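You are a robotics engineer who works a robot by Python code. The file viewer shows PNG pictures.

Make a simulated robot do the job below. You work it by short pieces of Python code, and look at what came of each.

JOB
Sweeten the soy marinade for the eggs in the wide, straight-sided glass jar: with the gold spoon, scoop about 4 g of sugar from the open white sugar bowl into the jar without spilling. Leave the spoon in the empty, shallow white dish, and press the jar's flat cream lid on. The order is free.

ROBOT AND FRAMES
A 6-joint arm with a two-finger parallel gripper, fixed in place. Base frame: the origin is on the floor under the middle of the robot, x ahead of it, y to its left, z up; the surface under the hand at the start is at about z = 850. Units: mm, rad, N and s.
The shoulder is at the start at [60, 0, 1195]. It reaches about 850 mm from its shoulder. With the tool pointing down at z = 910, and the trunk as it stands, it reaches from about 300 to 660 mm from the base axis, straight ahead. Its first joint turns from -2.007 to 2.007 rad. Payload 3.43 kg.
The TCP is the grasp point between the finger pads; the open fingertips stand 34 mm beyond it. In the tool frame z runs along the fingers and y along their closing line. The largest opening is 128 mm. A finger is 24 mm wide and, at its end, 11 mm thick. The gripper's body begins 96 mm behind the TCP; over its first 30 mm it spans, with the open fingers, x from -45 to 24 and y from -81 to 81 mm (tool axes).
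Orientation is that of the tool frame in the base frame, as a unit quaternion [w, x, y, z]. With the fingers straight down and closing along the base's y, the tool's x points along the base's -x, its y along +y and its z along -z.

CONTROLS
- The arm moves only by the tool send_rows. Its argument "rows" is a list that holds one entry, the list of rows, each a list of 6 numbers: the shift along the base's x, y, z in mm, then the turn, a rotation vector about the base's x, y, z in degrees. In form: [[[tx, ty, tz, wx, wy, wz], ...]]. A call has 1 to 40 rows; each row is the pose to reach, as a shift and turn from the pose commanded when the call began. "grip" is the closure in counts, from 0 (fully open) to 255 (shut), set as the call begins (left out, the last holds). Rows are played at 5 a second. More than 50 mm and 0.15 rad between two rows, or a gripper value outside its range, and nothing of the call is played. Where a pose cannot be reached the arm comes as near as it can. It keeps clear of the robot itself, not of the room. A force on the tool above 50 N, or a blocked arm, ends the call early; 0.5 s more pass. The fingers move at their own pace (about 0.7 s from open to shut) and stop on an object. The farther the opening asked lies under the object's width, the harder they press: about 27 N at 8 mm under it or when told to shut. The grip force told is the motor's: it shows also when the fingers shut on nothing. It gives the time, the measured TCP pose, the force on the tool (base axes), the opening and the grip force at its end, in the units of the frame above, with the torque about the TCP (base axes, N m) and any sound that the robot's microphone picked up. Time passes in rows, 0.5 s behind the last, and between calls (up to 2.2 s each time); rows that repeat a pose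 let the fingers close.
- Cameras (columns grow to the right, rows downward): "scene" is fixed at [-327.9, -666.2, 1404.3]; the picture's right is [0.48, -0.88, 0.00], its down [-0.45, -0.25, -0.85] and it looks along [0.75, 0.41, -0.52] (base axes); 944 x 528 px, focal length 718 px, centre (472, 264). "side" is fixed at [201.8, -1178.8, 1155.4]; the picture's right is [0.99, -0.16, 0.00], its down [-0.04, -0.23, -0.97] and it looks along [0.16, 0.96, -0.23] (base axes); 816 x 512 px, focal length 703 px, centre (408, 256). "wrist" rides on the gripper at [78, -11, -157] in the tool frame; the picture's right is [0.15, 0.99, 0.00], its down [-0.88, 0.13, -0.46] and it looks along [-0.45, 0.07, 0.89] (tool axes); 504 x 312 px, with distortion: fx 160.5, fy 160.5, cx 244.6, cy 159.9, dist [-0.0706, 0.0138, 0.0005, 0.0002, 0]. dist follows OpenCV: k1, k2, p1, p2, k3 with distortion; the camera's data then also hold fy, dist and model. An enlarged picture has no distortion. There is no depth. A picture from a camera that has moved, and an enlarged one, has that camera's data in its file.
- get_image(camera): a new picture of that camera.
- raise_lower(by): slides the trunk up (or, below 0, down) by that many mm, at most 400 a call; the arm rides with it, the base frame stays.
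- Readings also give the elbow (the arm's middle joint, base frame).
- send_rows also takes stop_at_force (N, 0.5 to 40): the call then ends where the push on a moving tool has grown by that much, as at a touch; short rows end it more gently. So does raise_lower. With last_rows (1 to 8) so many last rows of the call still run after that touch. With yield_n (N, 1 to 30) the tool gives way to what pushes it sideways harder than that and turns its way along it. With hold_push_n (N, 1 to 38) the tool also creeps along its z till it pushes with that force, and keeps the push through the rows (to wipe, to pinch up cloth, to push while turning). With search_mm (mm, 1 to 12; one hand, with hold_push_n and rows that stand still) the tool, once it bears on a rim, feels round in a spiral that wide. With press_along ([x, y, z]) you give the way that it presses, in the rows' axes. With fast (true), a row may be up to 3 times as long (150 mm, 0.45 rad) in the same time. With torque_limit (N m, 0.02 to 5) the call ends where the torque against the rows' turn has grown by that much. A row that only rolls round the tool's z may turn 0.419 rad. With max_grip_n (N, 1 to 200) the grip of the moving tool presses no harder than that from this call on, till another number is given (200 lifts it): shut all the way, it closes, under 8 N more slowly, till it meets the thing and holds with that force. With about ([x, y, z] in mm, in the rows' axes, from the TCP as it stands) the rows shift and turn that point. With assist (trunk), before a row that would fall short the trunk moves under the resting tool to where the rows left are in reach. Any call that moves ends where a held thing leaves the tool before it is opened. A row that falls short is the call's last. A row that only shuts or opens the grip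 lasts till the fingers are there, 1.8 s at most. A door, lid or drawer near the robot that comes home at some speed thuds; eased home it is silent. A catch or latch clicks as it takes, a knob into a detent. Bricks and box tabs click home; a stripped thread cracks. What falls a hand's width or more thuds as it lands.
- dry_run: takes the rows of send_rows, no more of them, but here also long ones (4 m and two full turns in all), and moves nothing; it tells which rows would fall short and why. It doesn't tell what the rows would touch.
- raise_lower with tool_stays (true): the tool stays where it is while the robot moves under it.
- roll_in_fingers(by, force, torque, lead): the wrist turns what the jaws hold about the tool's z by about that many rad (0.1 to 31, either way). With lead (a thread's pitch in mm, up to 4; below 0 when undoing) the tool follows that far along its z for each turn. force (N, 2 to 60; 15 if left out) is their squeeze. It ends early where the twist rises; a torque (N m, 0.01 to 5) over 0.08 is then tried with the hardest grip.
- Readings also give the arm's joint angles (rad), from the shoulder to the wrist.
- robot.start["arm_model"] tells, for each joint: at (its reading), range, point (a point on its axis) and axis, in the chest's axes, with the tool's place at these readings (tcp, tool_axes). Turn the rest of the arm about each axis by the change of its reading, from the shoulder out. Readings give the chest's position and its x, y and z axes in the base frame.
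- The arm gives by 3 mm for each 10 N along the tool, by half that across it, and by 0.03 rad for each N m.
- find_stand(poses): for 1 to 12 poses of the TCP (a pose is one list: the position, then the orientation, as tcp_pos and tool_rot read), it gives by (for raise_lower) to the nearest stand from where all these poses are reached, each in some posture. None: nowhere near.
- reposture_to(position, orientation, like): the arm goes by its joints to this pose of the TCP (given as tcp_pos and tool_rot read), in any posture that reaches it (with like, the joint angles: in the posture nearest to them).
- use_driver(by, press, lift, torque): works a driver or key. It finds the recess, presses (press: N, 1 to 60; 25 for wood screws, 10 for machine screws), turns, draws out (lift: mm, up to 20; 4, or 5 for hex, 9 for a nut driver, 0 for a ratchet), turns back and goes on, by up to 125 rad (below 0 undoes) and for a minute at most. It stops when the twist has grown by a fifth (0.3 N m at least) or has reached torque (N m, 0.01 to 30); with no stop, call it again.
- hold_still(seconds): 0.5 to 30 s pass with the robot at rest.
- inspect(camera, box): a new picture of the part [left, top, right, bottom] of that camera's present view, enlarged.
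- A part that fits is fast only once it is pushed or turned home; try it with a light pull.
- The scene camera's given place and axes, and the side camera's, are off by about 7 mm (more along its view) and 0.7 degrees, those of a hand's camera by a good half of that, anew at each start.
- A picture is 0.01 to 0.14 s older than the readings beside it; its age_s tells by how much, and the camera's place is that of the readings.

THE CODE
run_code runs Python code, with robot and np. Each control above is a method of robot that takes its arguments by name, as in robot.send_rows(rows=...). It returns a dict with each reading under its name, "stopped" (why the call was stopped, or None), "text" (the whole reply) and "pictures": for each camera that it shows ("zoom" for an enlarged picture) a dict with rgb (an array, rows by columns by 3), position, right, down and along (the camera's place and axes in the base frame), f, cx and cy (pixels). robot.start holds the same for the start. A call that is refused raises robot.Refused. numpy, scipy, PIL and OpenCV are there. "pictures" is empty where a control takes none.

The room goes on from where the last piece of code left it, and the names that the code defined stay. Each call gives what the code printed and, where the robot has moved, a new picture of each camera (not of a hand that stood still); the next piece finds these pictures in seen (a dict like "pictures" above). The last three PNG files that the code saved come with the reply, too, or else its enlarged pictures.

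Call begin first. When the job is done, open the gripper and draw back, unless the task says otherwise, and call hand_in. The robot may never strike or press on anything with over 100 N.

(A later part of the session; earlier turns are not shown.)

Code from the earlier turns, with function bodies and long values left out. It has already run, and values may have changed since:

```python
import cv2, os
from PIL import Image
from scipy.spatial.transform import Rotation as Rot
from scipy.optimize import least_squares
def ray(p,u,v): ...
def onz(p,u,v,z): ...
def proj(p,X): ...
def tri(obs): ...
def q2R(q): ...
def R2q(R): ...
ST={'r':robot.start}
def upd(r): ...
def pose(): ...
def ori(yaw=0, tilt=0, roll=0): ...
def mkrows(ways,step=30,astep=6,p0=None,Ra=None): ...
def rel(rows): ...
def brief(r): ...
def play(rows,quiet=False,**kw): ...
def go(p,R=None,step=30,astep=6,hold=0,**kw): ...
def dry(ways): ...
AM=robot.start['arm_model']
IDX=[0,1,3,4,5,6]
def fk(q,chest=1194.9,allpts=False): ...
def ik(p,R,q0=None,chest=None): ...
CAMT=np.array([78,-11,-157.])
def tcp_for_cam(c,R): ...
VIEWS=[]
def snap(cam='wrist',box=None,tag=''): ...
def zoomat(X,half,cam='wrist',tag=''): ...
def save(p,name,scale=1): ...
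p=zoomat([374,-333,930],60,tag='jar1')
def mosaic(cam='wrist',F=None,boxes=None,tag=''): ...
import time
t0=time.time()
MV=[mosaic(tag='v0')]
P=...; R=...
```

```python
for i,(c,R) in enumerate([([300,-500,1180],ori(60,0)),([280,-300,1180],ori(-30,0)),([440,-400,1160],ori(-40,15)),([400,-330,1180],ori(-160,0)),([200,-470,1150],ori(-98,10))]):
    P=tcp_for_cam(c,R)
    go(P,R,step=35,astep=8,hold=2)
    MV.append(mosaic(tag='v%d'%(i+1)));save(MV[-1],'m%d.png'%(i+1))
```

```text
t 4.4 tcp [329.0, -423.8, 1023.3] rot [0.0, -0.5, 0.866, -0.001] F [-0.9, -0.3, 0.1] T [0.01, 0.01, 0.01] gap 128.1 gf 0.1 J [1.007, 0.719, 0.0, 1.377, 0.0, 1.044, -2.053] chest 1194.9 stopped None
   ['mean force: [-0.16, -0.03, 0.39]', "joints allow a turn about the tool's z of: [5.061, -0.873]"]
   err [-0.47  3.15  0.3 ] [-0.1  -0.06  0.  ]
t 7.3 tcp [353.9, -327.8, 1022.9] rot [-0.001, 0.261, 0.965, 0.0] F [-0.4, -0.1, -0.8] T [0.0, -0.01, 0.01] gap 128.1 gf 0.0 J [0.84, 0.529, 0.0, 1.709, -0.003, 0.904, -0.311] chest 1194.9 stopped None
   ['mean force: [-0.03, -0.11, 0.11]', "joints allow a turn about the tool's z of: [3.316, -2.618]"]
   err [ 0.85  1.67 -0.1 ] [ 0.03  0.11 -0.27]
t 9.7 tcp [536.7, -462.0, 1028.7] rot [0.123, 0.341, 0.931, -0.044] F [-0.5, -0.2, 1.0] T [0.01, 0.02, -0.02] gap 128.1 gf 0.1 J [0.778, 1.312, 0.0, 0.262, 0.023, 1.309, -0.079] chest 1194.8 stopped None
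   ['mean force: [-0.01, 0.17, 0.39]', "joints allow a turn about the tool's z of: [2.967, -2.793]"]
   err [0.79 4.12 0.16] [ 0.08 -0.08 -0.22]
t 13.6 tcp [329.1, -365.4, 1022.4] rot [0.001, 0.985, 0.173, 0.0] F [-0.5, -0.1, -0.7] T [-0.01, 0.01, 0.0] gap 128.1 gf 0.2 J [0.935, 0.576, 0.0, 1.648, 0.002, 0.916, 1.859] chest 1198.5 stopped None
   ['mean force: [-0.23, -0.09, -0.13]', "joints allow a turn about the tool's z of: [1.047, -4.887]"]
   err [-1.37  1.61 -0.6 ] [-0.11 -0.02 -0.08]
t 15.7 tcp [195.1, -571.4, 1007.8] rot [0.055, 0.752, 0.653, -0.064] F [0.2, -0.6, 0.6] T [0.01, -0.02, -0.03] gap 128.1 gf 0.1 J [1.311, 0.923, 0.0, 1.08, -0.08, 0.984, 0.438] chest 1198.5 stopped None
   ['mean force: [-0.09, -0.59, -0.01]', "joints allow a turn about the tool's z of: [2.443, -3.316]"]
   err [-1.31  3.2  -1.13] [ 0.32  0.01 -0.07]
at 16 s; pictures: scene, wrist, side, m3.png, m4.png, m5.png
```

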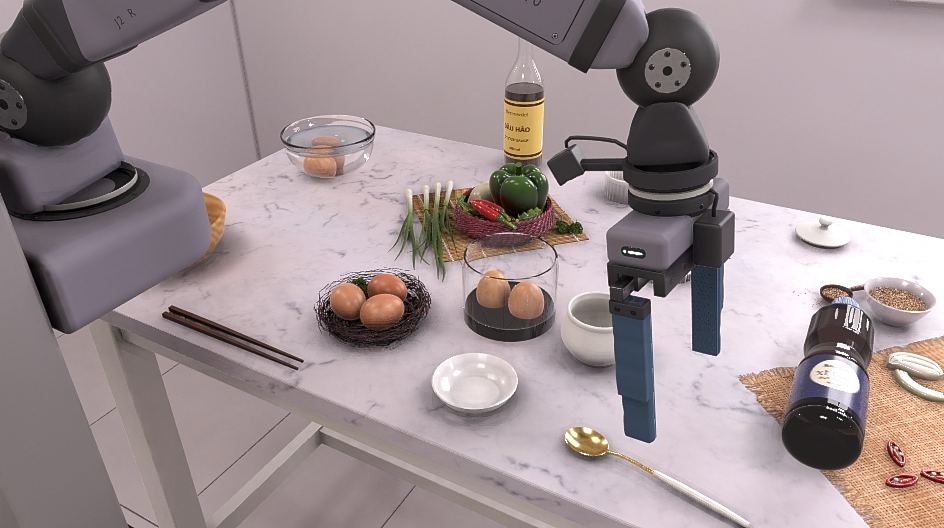

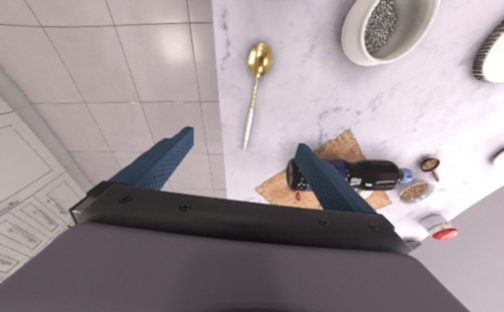

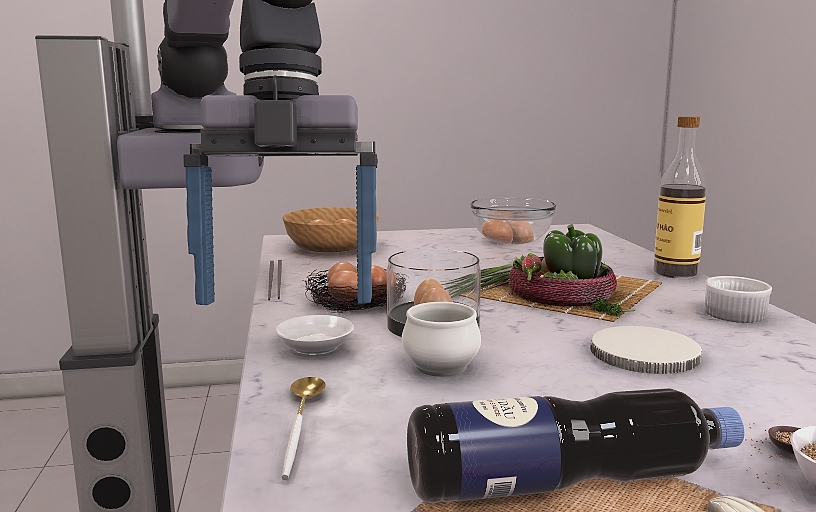

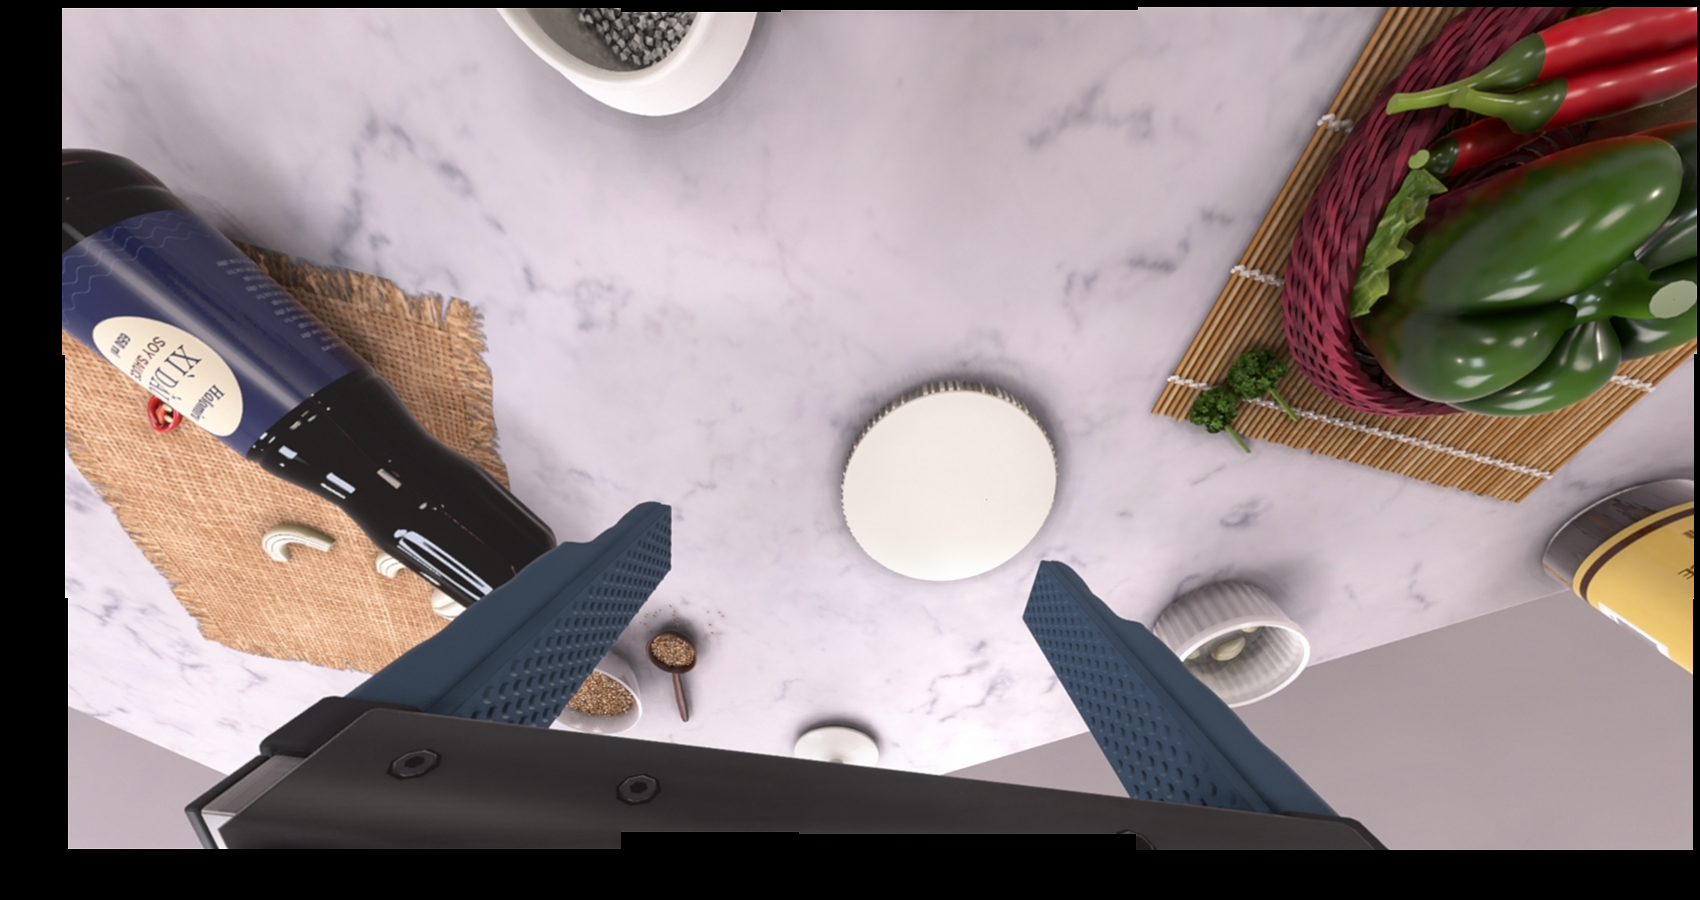

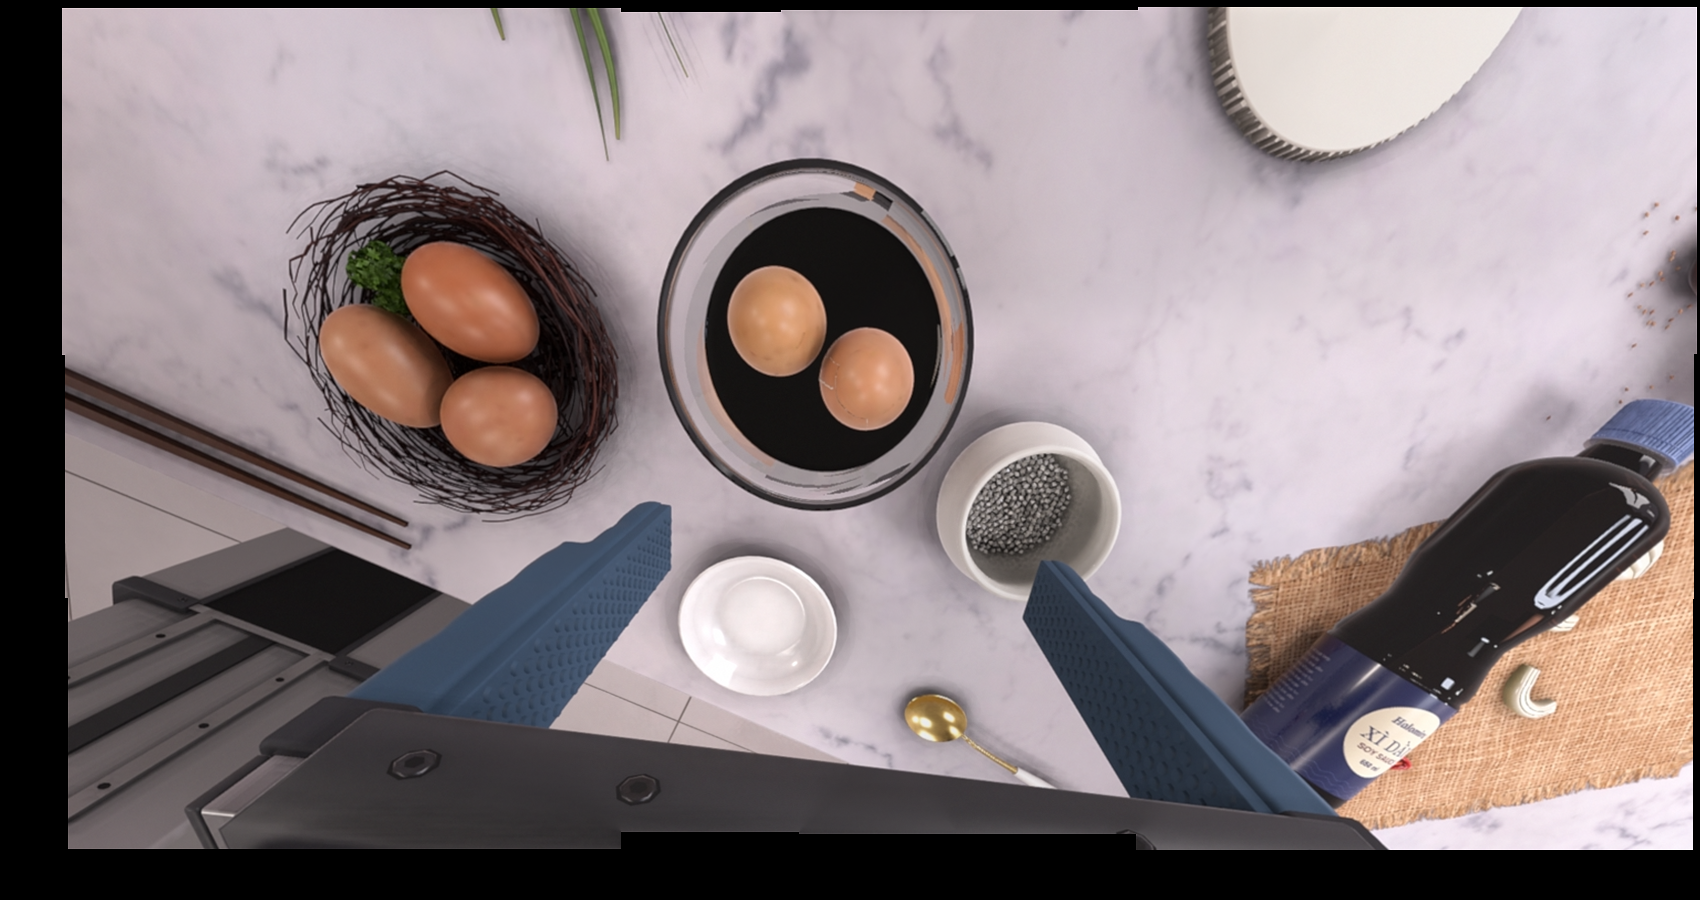

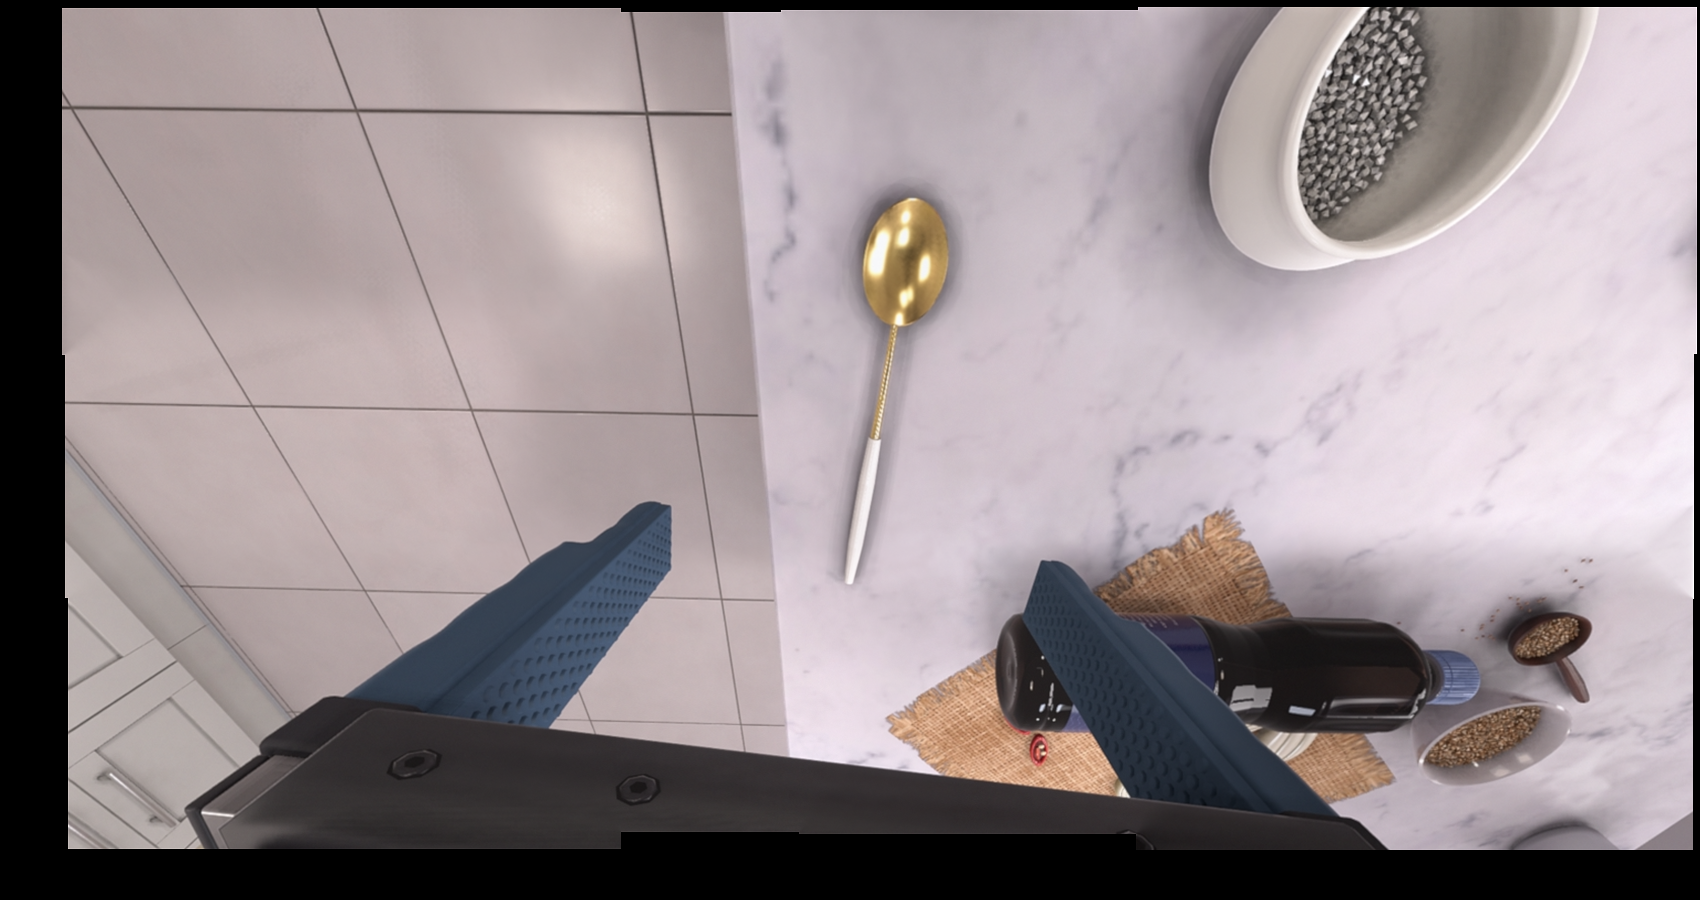

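```python
go([300,-330,1150],ori(-60,0),step=35,hold=2)
MV.append(mosaic(tag='v6'))
SCM=mosaic('scene',tag='scene');SDM=mosaic('side',tag='side')
import pickle
pickle.dump((MV,SCM,SDM),open('views.pkl','wb'))
X0,X1,Y0,Y1,RES=100,900,-850,50,0.6
gx,gy=np.meshgrid(np.arange(X0,X1,RES),np.arange(Y0,Y1,RES))
fm=np.zeros((900,1700),np.uint8)
cv2.fillPoly(fm,[np.array([[0,900],[170,800],[250,730],[330,680],[560,530],[650,490],[685,500],[685,580],[570,720],[1105,780],[1010,620],[1035,550],[1070,550],[1150,615],[1390,820],[1700,900]])],1)
def ortho(p,z=850):
    uv=proj(p,np.c_[gx.ravel(),gy.ravel(),np.full(gx.size,z)]).astype(np.float32)
    dep=(np.c_[gx.ravel(),gy.ravel(),np.full(gx.size,z)]-p['position'])@p['along']
    uv[dep<10]=-100
    mu,mv=uv[:,0].reshape(gx.shape),uv[:,1].reshape(gx.shape)
    m=p['mask'].astype(np.uint8)
    if p['cam']=='wrist': m=m*(1-fm)
    return cv2.remap(p['rgb'],mu,mv,cv2.INTER_LINEAR),cv2.remap(m,mu,mv,cv2.INTER_NEAREST)
ALL=MV+[SCM,SDM]
OR=[ortho(p) for p in ALL]
t=[cv2.resize(o*m[...,None],None,fx=.4,fy=.4,interpolation=cv2.INTER_AREA) for o,m in OR]
save(np.vstack([np.hstack(t[0:3]),np.hstack(t[3:6]),np.hstack(t[6:9])]),'o.png')
```

```text
t 18.0 tcp [299.0, -326.5, 1148.8] rot [0.001, 0.5, 0.866, 0.0] F [-0.6, 0.0, -0.6] T [0.02, 0.0, 0.01] gap 128.1 gf 0.0 J [0.939, 0.257, 0.0, 1.688, 0.002, 1.197, 0.106] chest 1199.9 stopped None
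   ['mean force: [0.11, 0.58, 0.25]', "joints allow a turn about the tool's z of: [2.793, -2.967]"]
   err [-1.   3.5 -1.2] [-0.06 -0.1  -0.  ]
at 18 s; pictures: scene, wrist, side, o.png
```

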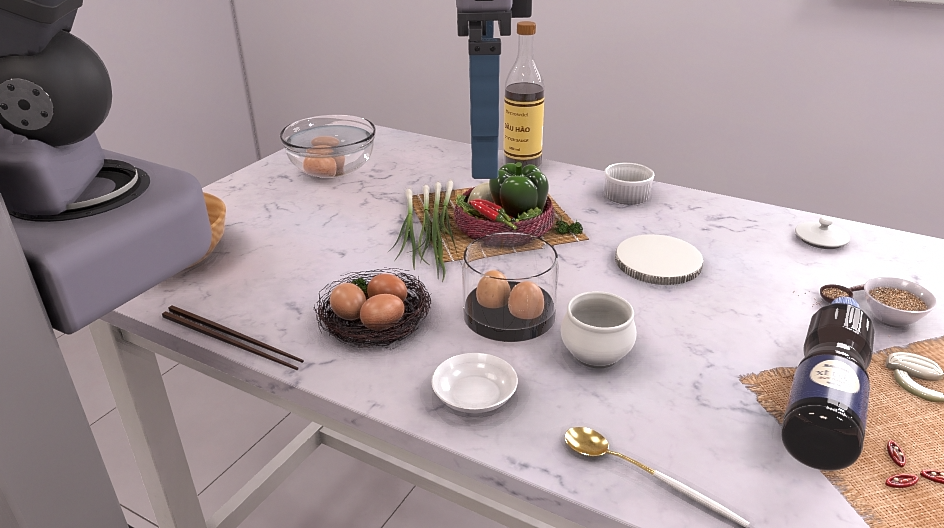

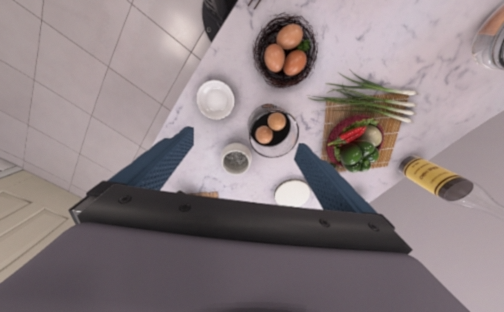

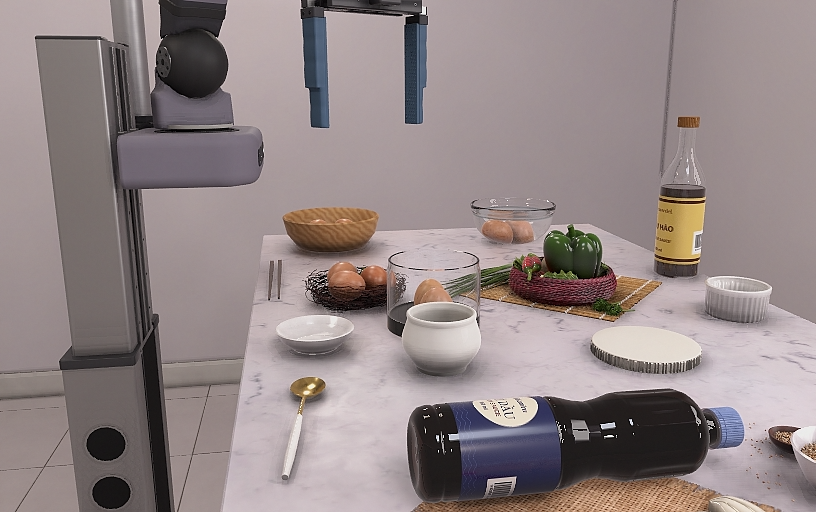

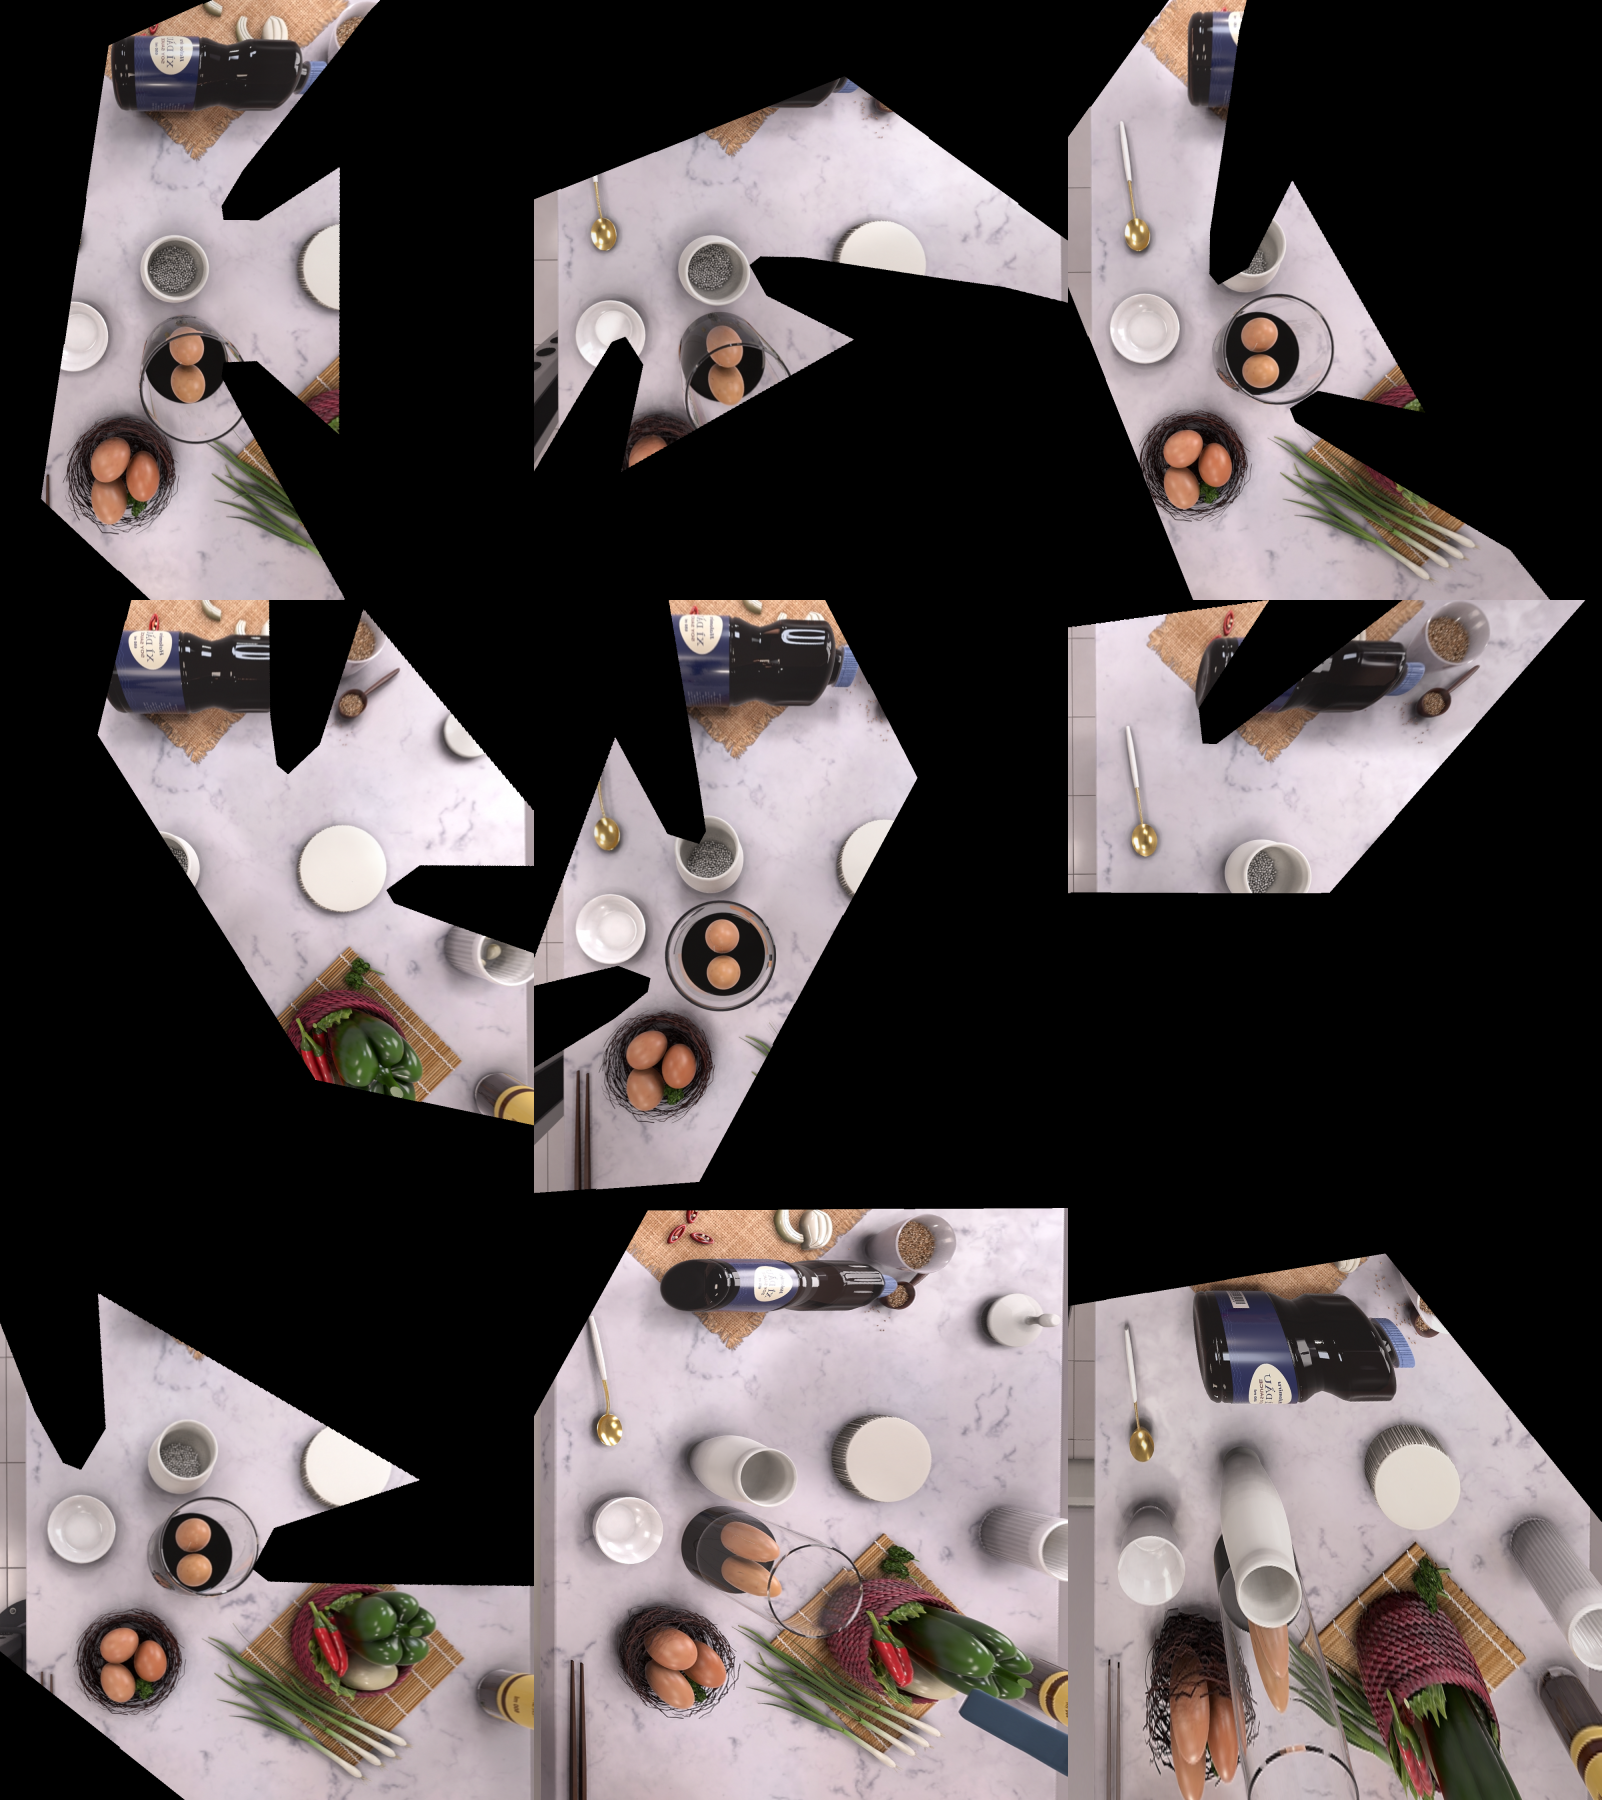

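```python
def hp(o):
    g=cv2.cvtColor(o,cv2.COLOR_RGB2GRAY).astype(np.float32)
    return cv2.GaussianBlur(g,(0,0),1.8)-cv2.GaussianBlur(g,(0,0),9)
HP=[hp(o) for o,m in OR]
hw=40;sr=36
MT=[]
for i in range(len(ALL)):
  for j in range(i+1,len(ALL)):
    for y in range(hw+sr,gx.shape[0]-hw-sr,40):
      for x in range(hw+sr,gx.shape[1]-hw-sr,40):
        if OR[i][1][y-hw-10:y+hw+10,x-hw-10:x+hw+10].min()==0 or OR[j][1][y-hw-20:y+hw+20,x-hw-20:x+hw+20].min()==0: continue
        if gx[y,x]<175 or gx[y,x]>850: continue
        a=HP[i][y-hw:y+hw,x-hw:x+hw]
        if np.abs(a).max()>28 or a.std()<1.0: continue
        b=HP[j][y-hw-sr:y+hw+sr,x-hw-sr:x+hw+sr]
        c=cv2.matchTemplate(b,a,cv2.TM_CCOEFF_NORMED);_,mx,_,(u,v)=cv2.minMaxLoc(c)
        if mx<0.8 or min(u,v)<1 or max(u,v)>=2*sr: continue
        hx=c[v,u-1]-2*c[v,u]+c[v,u+1];hy=c[v-1,u]-2*c[v,u]+c[v+1,u]
        du=(c[v,u-1]-c[v,u+1])/(2*hx);dv=(c[v-1,u]-c[v+1,u])/(2*hy)
        Pa=np.array([gx[y,x],gy[y,x],850]);Pb=Pa+np.array([(u+du-sr)*RES,(v+dv-sr)*RES,0])
        MT.append((i,j,*proj(ALL[i],Pa)[0],*proj(ALL[j],Pb)[0]))
MT=np.array(MT);print(len(MT))
from collections import Counter
print(sorted(Counter((int(a),int(b)) for a,b in MT[:,:2]).items()))
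def corr(p,d):
    q=dict(p);A=np.array([p['right'],p['down'],p['along']],float).T
    A=Rot.from_matrix(A).as_matrix()
    q['position']=np.array(p['position'],float)+A@d[:3]
    B=A@Rot.from_rotvec(np.radians(d[3:6])).as_matrix()
    q['right'],q['down'],q['along']=B.T;return q
def onzv(p,uv,z):
    d=np.outer((uv[:,0]-p['cx'])/p['f'],p['right'])+np.outer((uv[:,1]-p['cy'])/p['f'],p['down'])+p['along']
    return p['position']+d*((z-p['position'][2])/d[:,2])[:,None]
nW=len(MV)
def cams(x):
    return [corr(corr(p,x[0:6]),x[19+6*k:25+6*k]) for k,p in enumerate(MV)]+[corr(SCM,x[6:12]),corr(SDM,x[12:18])]
def res(x,raw=False):
    C=cams(x);A=np.zeros((len(MT),3));B=A.copy()
    for k,c in enumerate(C):
        m=MT[:,0]==k;A[m]=onzv(c,MT[m,2:4],x[18]);m=MT[:,1]==k;B[m]=onzv(c,MT[m,4:6],x[18])
    e=(A-B)[:,:2]
    if raw: return e
    return np.r_[e.ravel()/1.0,x[0:3]/4,x[3:6]/.4,x[6:9]/8,x[9:12]/.7,x[12:15]/8,x[15:18]/.7,(x[19:].reshape(-1,6)/[.3,.3,.3,.05,.05,.05]).ravel()]
x0=np.zeros(19+6*nW);x0[18]=850
s=least_squares(res,x0,loss='soft_l1');x=s.x
print('wrist',x[:6],'scene',x[6:12],'side',x[12:18],'z',x[18]);print(x[19:].reshape(-1,6))
e=np.linalg.norm(res(x,True),axis=1);print(np.percentile(e,[50,80,95]),np.percentile(np.linalg.norm(res(x0,True),axis=1),[50,80,95]))
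```

```text
1053
[((0, 1), 20), ((0, 2), 21), ((0, 3), 29), ((0, 4), 14), ((0, 5), 20), ((0, 6), 27), ((0, 7), 38), ((0, 8), 17), ((1, 2), 10), ((1, 3), 55), ((1, 4), 51), ((1, 5), 63), ((1, 6), 11), ((1, 7), 93), ((1, 8), 12), ((2, 3), 3), ((2, 4), 6), ((2, 5), 15), ((2, 6), 30), ((2, 7), 33), ((2, 8), 4), ((3, 4), 36), ((3, 5), 22), ((3, 6), 26), ((3, 7), 68), ((3, 8), 35), ((4, 5), 33), ((4, 6), 15), ((4, 7), 51), ((4, 8), 15), ((5, 6), 13), ((5, 7), 63), ((5, 8), 8), ((6, 7), 40), ((6, 8), 13), ((7, 8), 43)]
wrist [-1.46  4.73  2.99  0.09  0.09 -0.32] scene [ 3.35 -4.09 18.21  0.24 -0.72  0.2 ] side [ 1.84 -3.97 -0.03  0.13  0.03  0.23] z 853.6095426167228
[[-0.43 -0.27 -0.21  0.03 -0.03  0.04]
 [-0.12  0.19  0.87 -0.08  0.02 -0.01]
 [ 0.35  0.02 -0.08 -0.01  0.04  0.04]
 [-0.25  0.13 -0.26 -0.06 -0.   -0.07]
 [ 0.07  0.06  0.19  0.03 -0.02  0.08]
 [ 0.32  0.03  0.01 -0.    0.03 -0.13]
 [ 0.02 -0.21  0.01  0.07 -0.04 -0.01]]
[0.2  0.39 1.56] [10.4  16.9  20.95]
at 18 s; pictures: none, as the robot has not moved
```

```python
XC=x.copy()
def cal(p,cam=None):
    cam=cam or p['cam'];return corr(p,{'wrist':XC[0:6],'scene':XC[6:12],'side':XC[12:18]}[cam])
tips=np.array([[12,-64,34],[-12,-64,34],[12,64,34],[-12,64,34.]])
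for k in (0,4):
    p=MV[k];W=p['tcp']+p['R'].apply(tips);print(proj(cal(p),W),proj(p,W))
def crop(p,X,half,out=500,pts=None):
    u,v=proj(p,X)[0];s=out/(2*half)
    M=np.array([[s,0,out/2-s*u],[0,s,out/2-s*v]])
    im=cv2.warpAffine(p['rgb'],M,(out,out),flags=cv2.INTER_CUBIC)
    if pts is not None:
        for a,b in proj(p,pts):
            cv2.circle(im,(int(round((a-u)*s+out/2)),int(round((b-v)*s+out/2))),2,(255,0,0),-1)
    return im
p=MV[6];W=p['tcp']+p['R'].apply(tips)
W2=p['tcp']+p['R'].apply(np.r_[tips,tips*[1,75/64,1]])
row1=[crop(cal(p),W[:2].mean(0),60,500,W),crop(cal(p),W[2:].mean(0),60,500,W),crop(cal(SCM),W[:2].mean(0),60,500,W2)]
row2=[crop(cal(SDM),W[:2].mean(0),60,500,W2),crop(cal(SDM),W[2:].mean(0),60,500,W2),crop(cal(SCM),W[2:].mean(0),60,500,W2)]
save(np.vstack([np.hstack(row1),np.hstack(row2)]),'a.png')
```

```text
[[ 672.39  503.49]
 [ 671.71  567.97]
 [1032.4   557.02]
 [1013.48  616.11]] [[ 671.18  518.99]
 [ 670.97  581.73]
 [1026.37  568.98]
 [1008.33  626.7 ]]
[[ 677.68  502.7 ]
 [ 676.74  567.35]
 [1038.36  556.45]
 [1019.11  615.73]] [[ 676.38  518.2 ]
 [ 675.93  581.1 ]
 [1032.23  568.45]
 [1013.87  626.35]]
at 18 s; pictures: a.png
```

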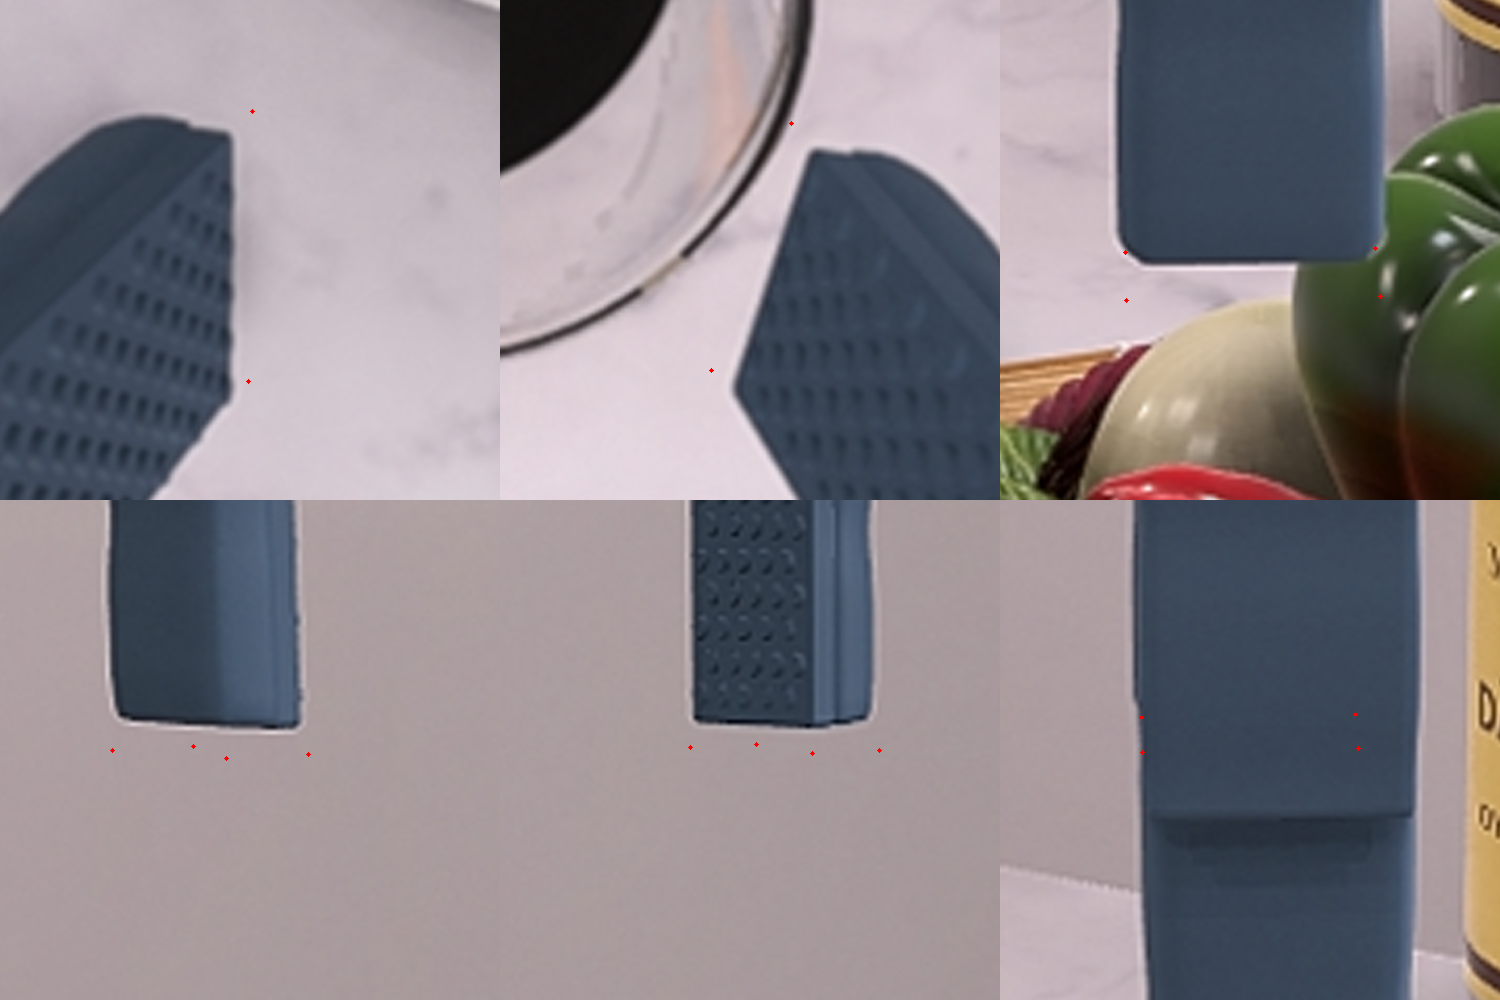

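```python
s=least_squares(lambda x:np.r_[res(x),(x[18]-850)*100],XC,loss='soft_l1');XC=s.x;x=XC
print('wrist',x[:6],'scene',x[6:12],'side',x[12:18],'z',x[18])
e=np.linalg.norm(res(x,True),axis=1);print(np.percentile(e,[50,80,95]))
C=cams(XC)
def circ(c,r,n=72,a0=0,a1=360):
    a=np.radians(np.linspace(a0,a1,n,endpoint=False));return np.c_[c[0]+r*np.cos(a),c[1]+r*np.sin(a),np.full(n,c[2])]
def planeview(p,c,half,res_=0.15,rings=(),grid=False):
    g=np.arange(-half,half,res_);ux,uy=np.meshgrid(g,-g)
    uv=proj(p,np.c_[c[0]+ux.ravel(),c[1]+uy.ravel(),np.full(ux.size,c[2])]).astype(np.float32)
    im=cv2.remap(p['rgb'],uv[:,0].reshape(ux.shape),uv[:,1].reshape(ux.shape),cv2.INTER_CUBIC)
    n=len(g)
    for r in rings:
        for a in np.radians(np.arange(0,360,5)):
            cv2.circle(im,(int(round(n/2+r*np.cos(a)/res_)),int(round(n/2+r*np.sin(a)/res_))),1,(255,0,0),-1)
    return im
def sheet(ims,cols=3):
    ims=list(ims)
    while len(ims)%cols: ims.append(np.zeros_like(ims[0]))
    return np.vstack([np.hstack(ims[i:i+cols]) for i in range(0,len(ims),cols)])
save(sheet([planeview(C[k],[374,-325,940],70,.28,[55]) for k in (0,2,4,6,7,8)]),'a.png')
save(sheet([planeview(C[k],[356,-452,917],55,.22,[38]) for k in (0,1,4,6,7,8)]),'b.png')
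save(sheet([planeview(C[k],[612,-452,863],75,.3,[60]) for k in (1,3,4,6,7,8)]),'c.png')
```

```text
wrist [-1.49  3.14  5.53  0.08  0.09 -0.32] scene [ 3.2  -1.17 18.41  0.24 -0.71  0.21] side [ 1.72 -0.64 -0.94  0.13  0.04  0.23] z 850.0000468139665
[0.21 0.4  1.57]
at 18 s; pictures: a.png, b.png, c.png
```

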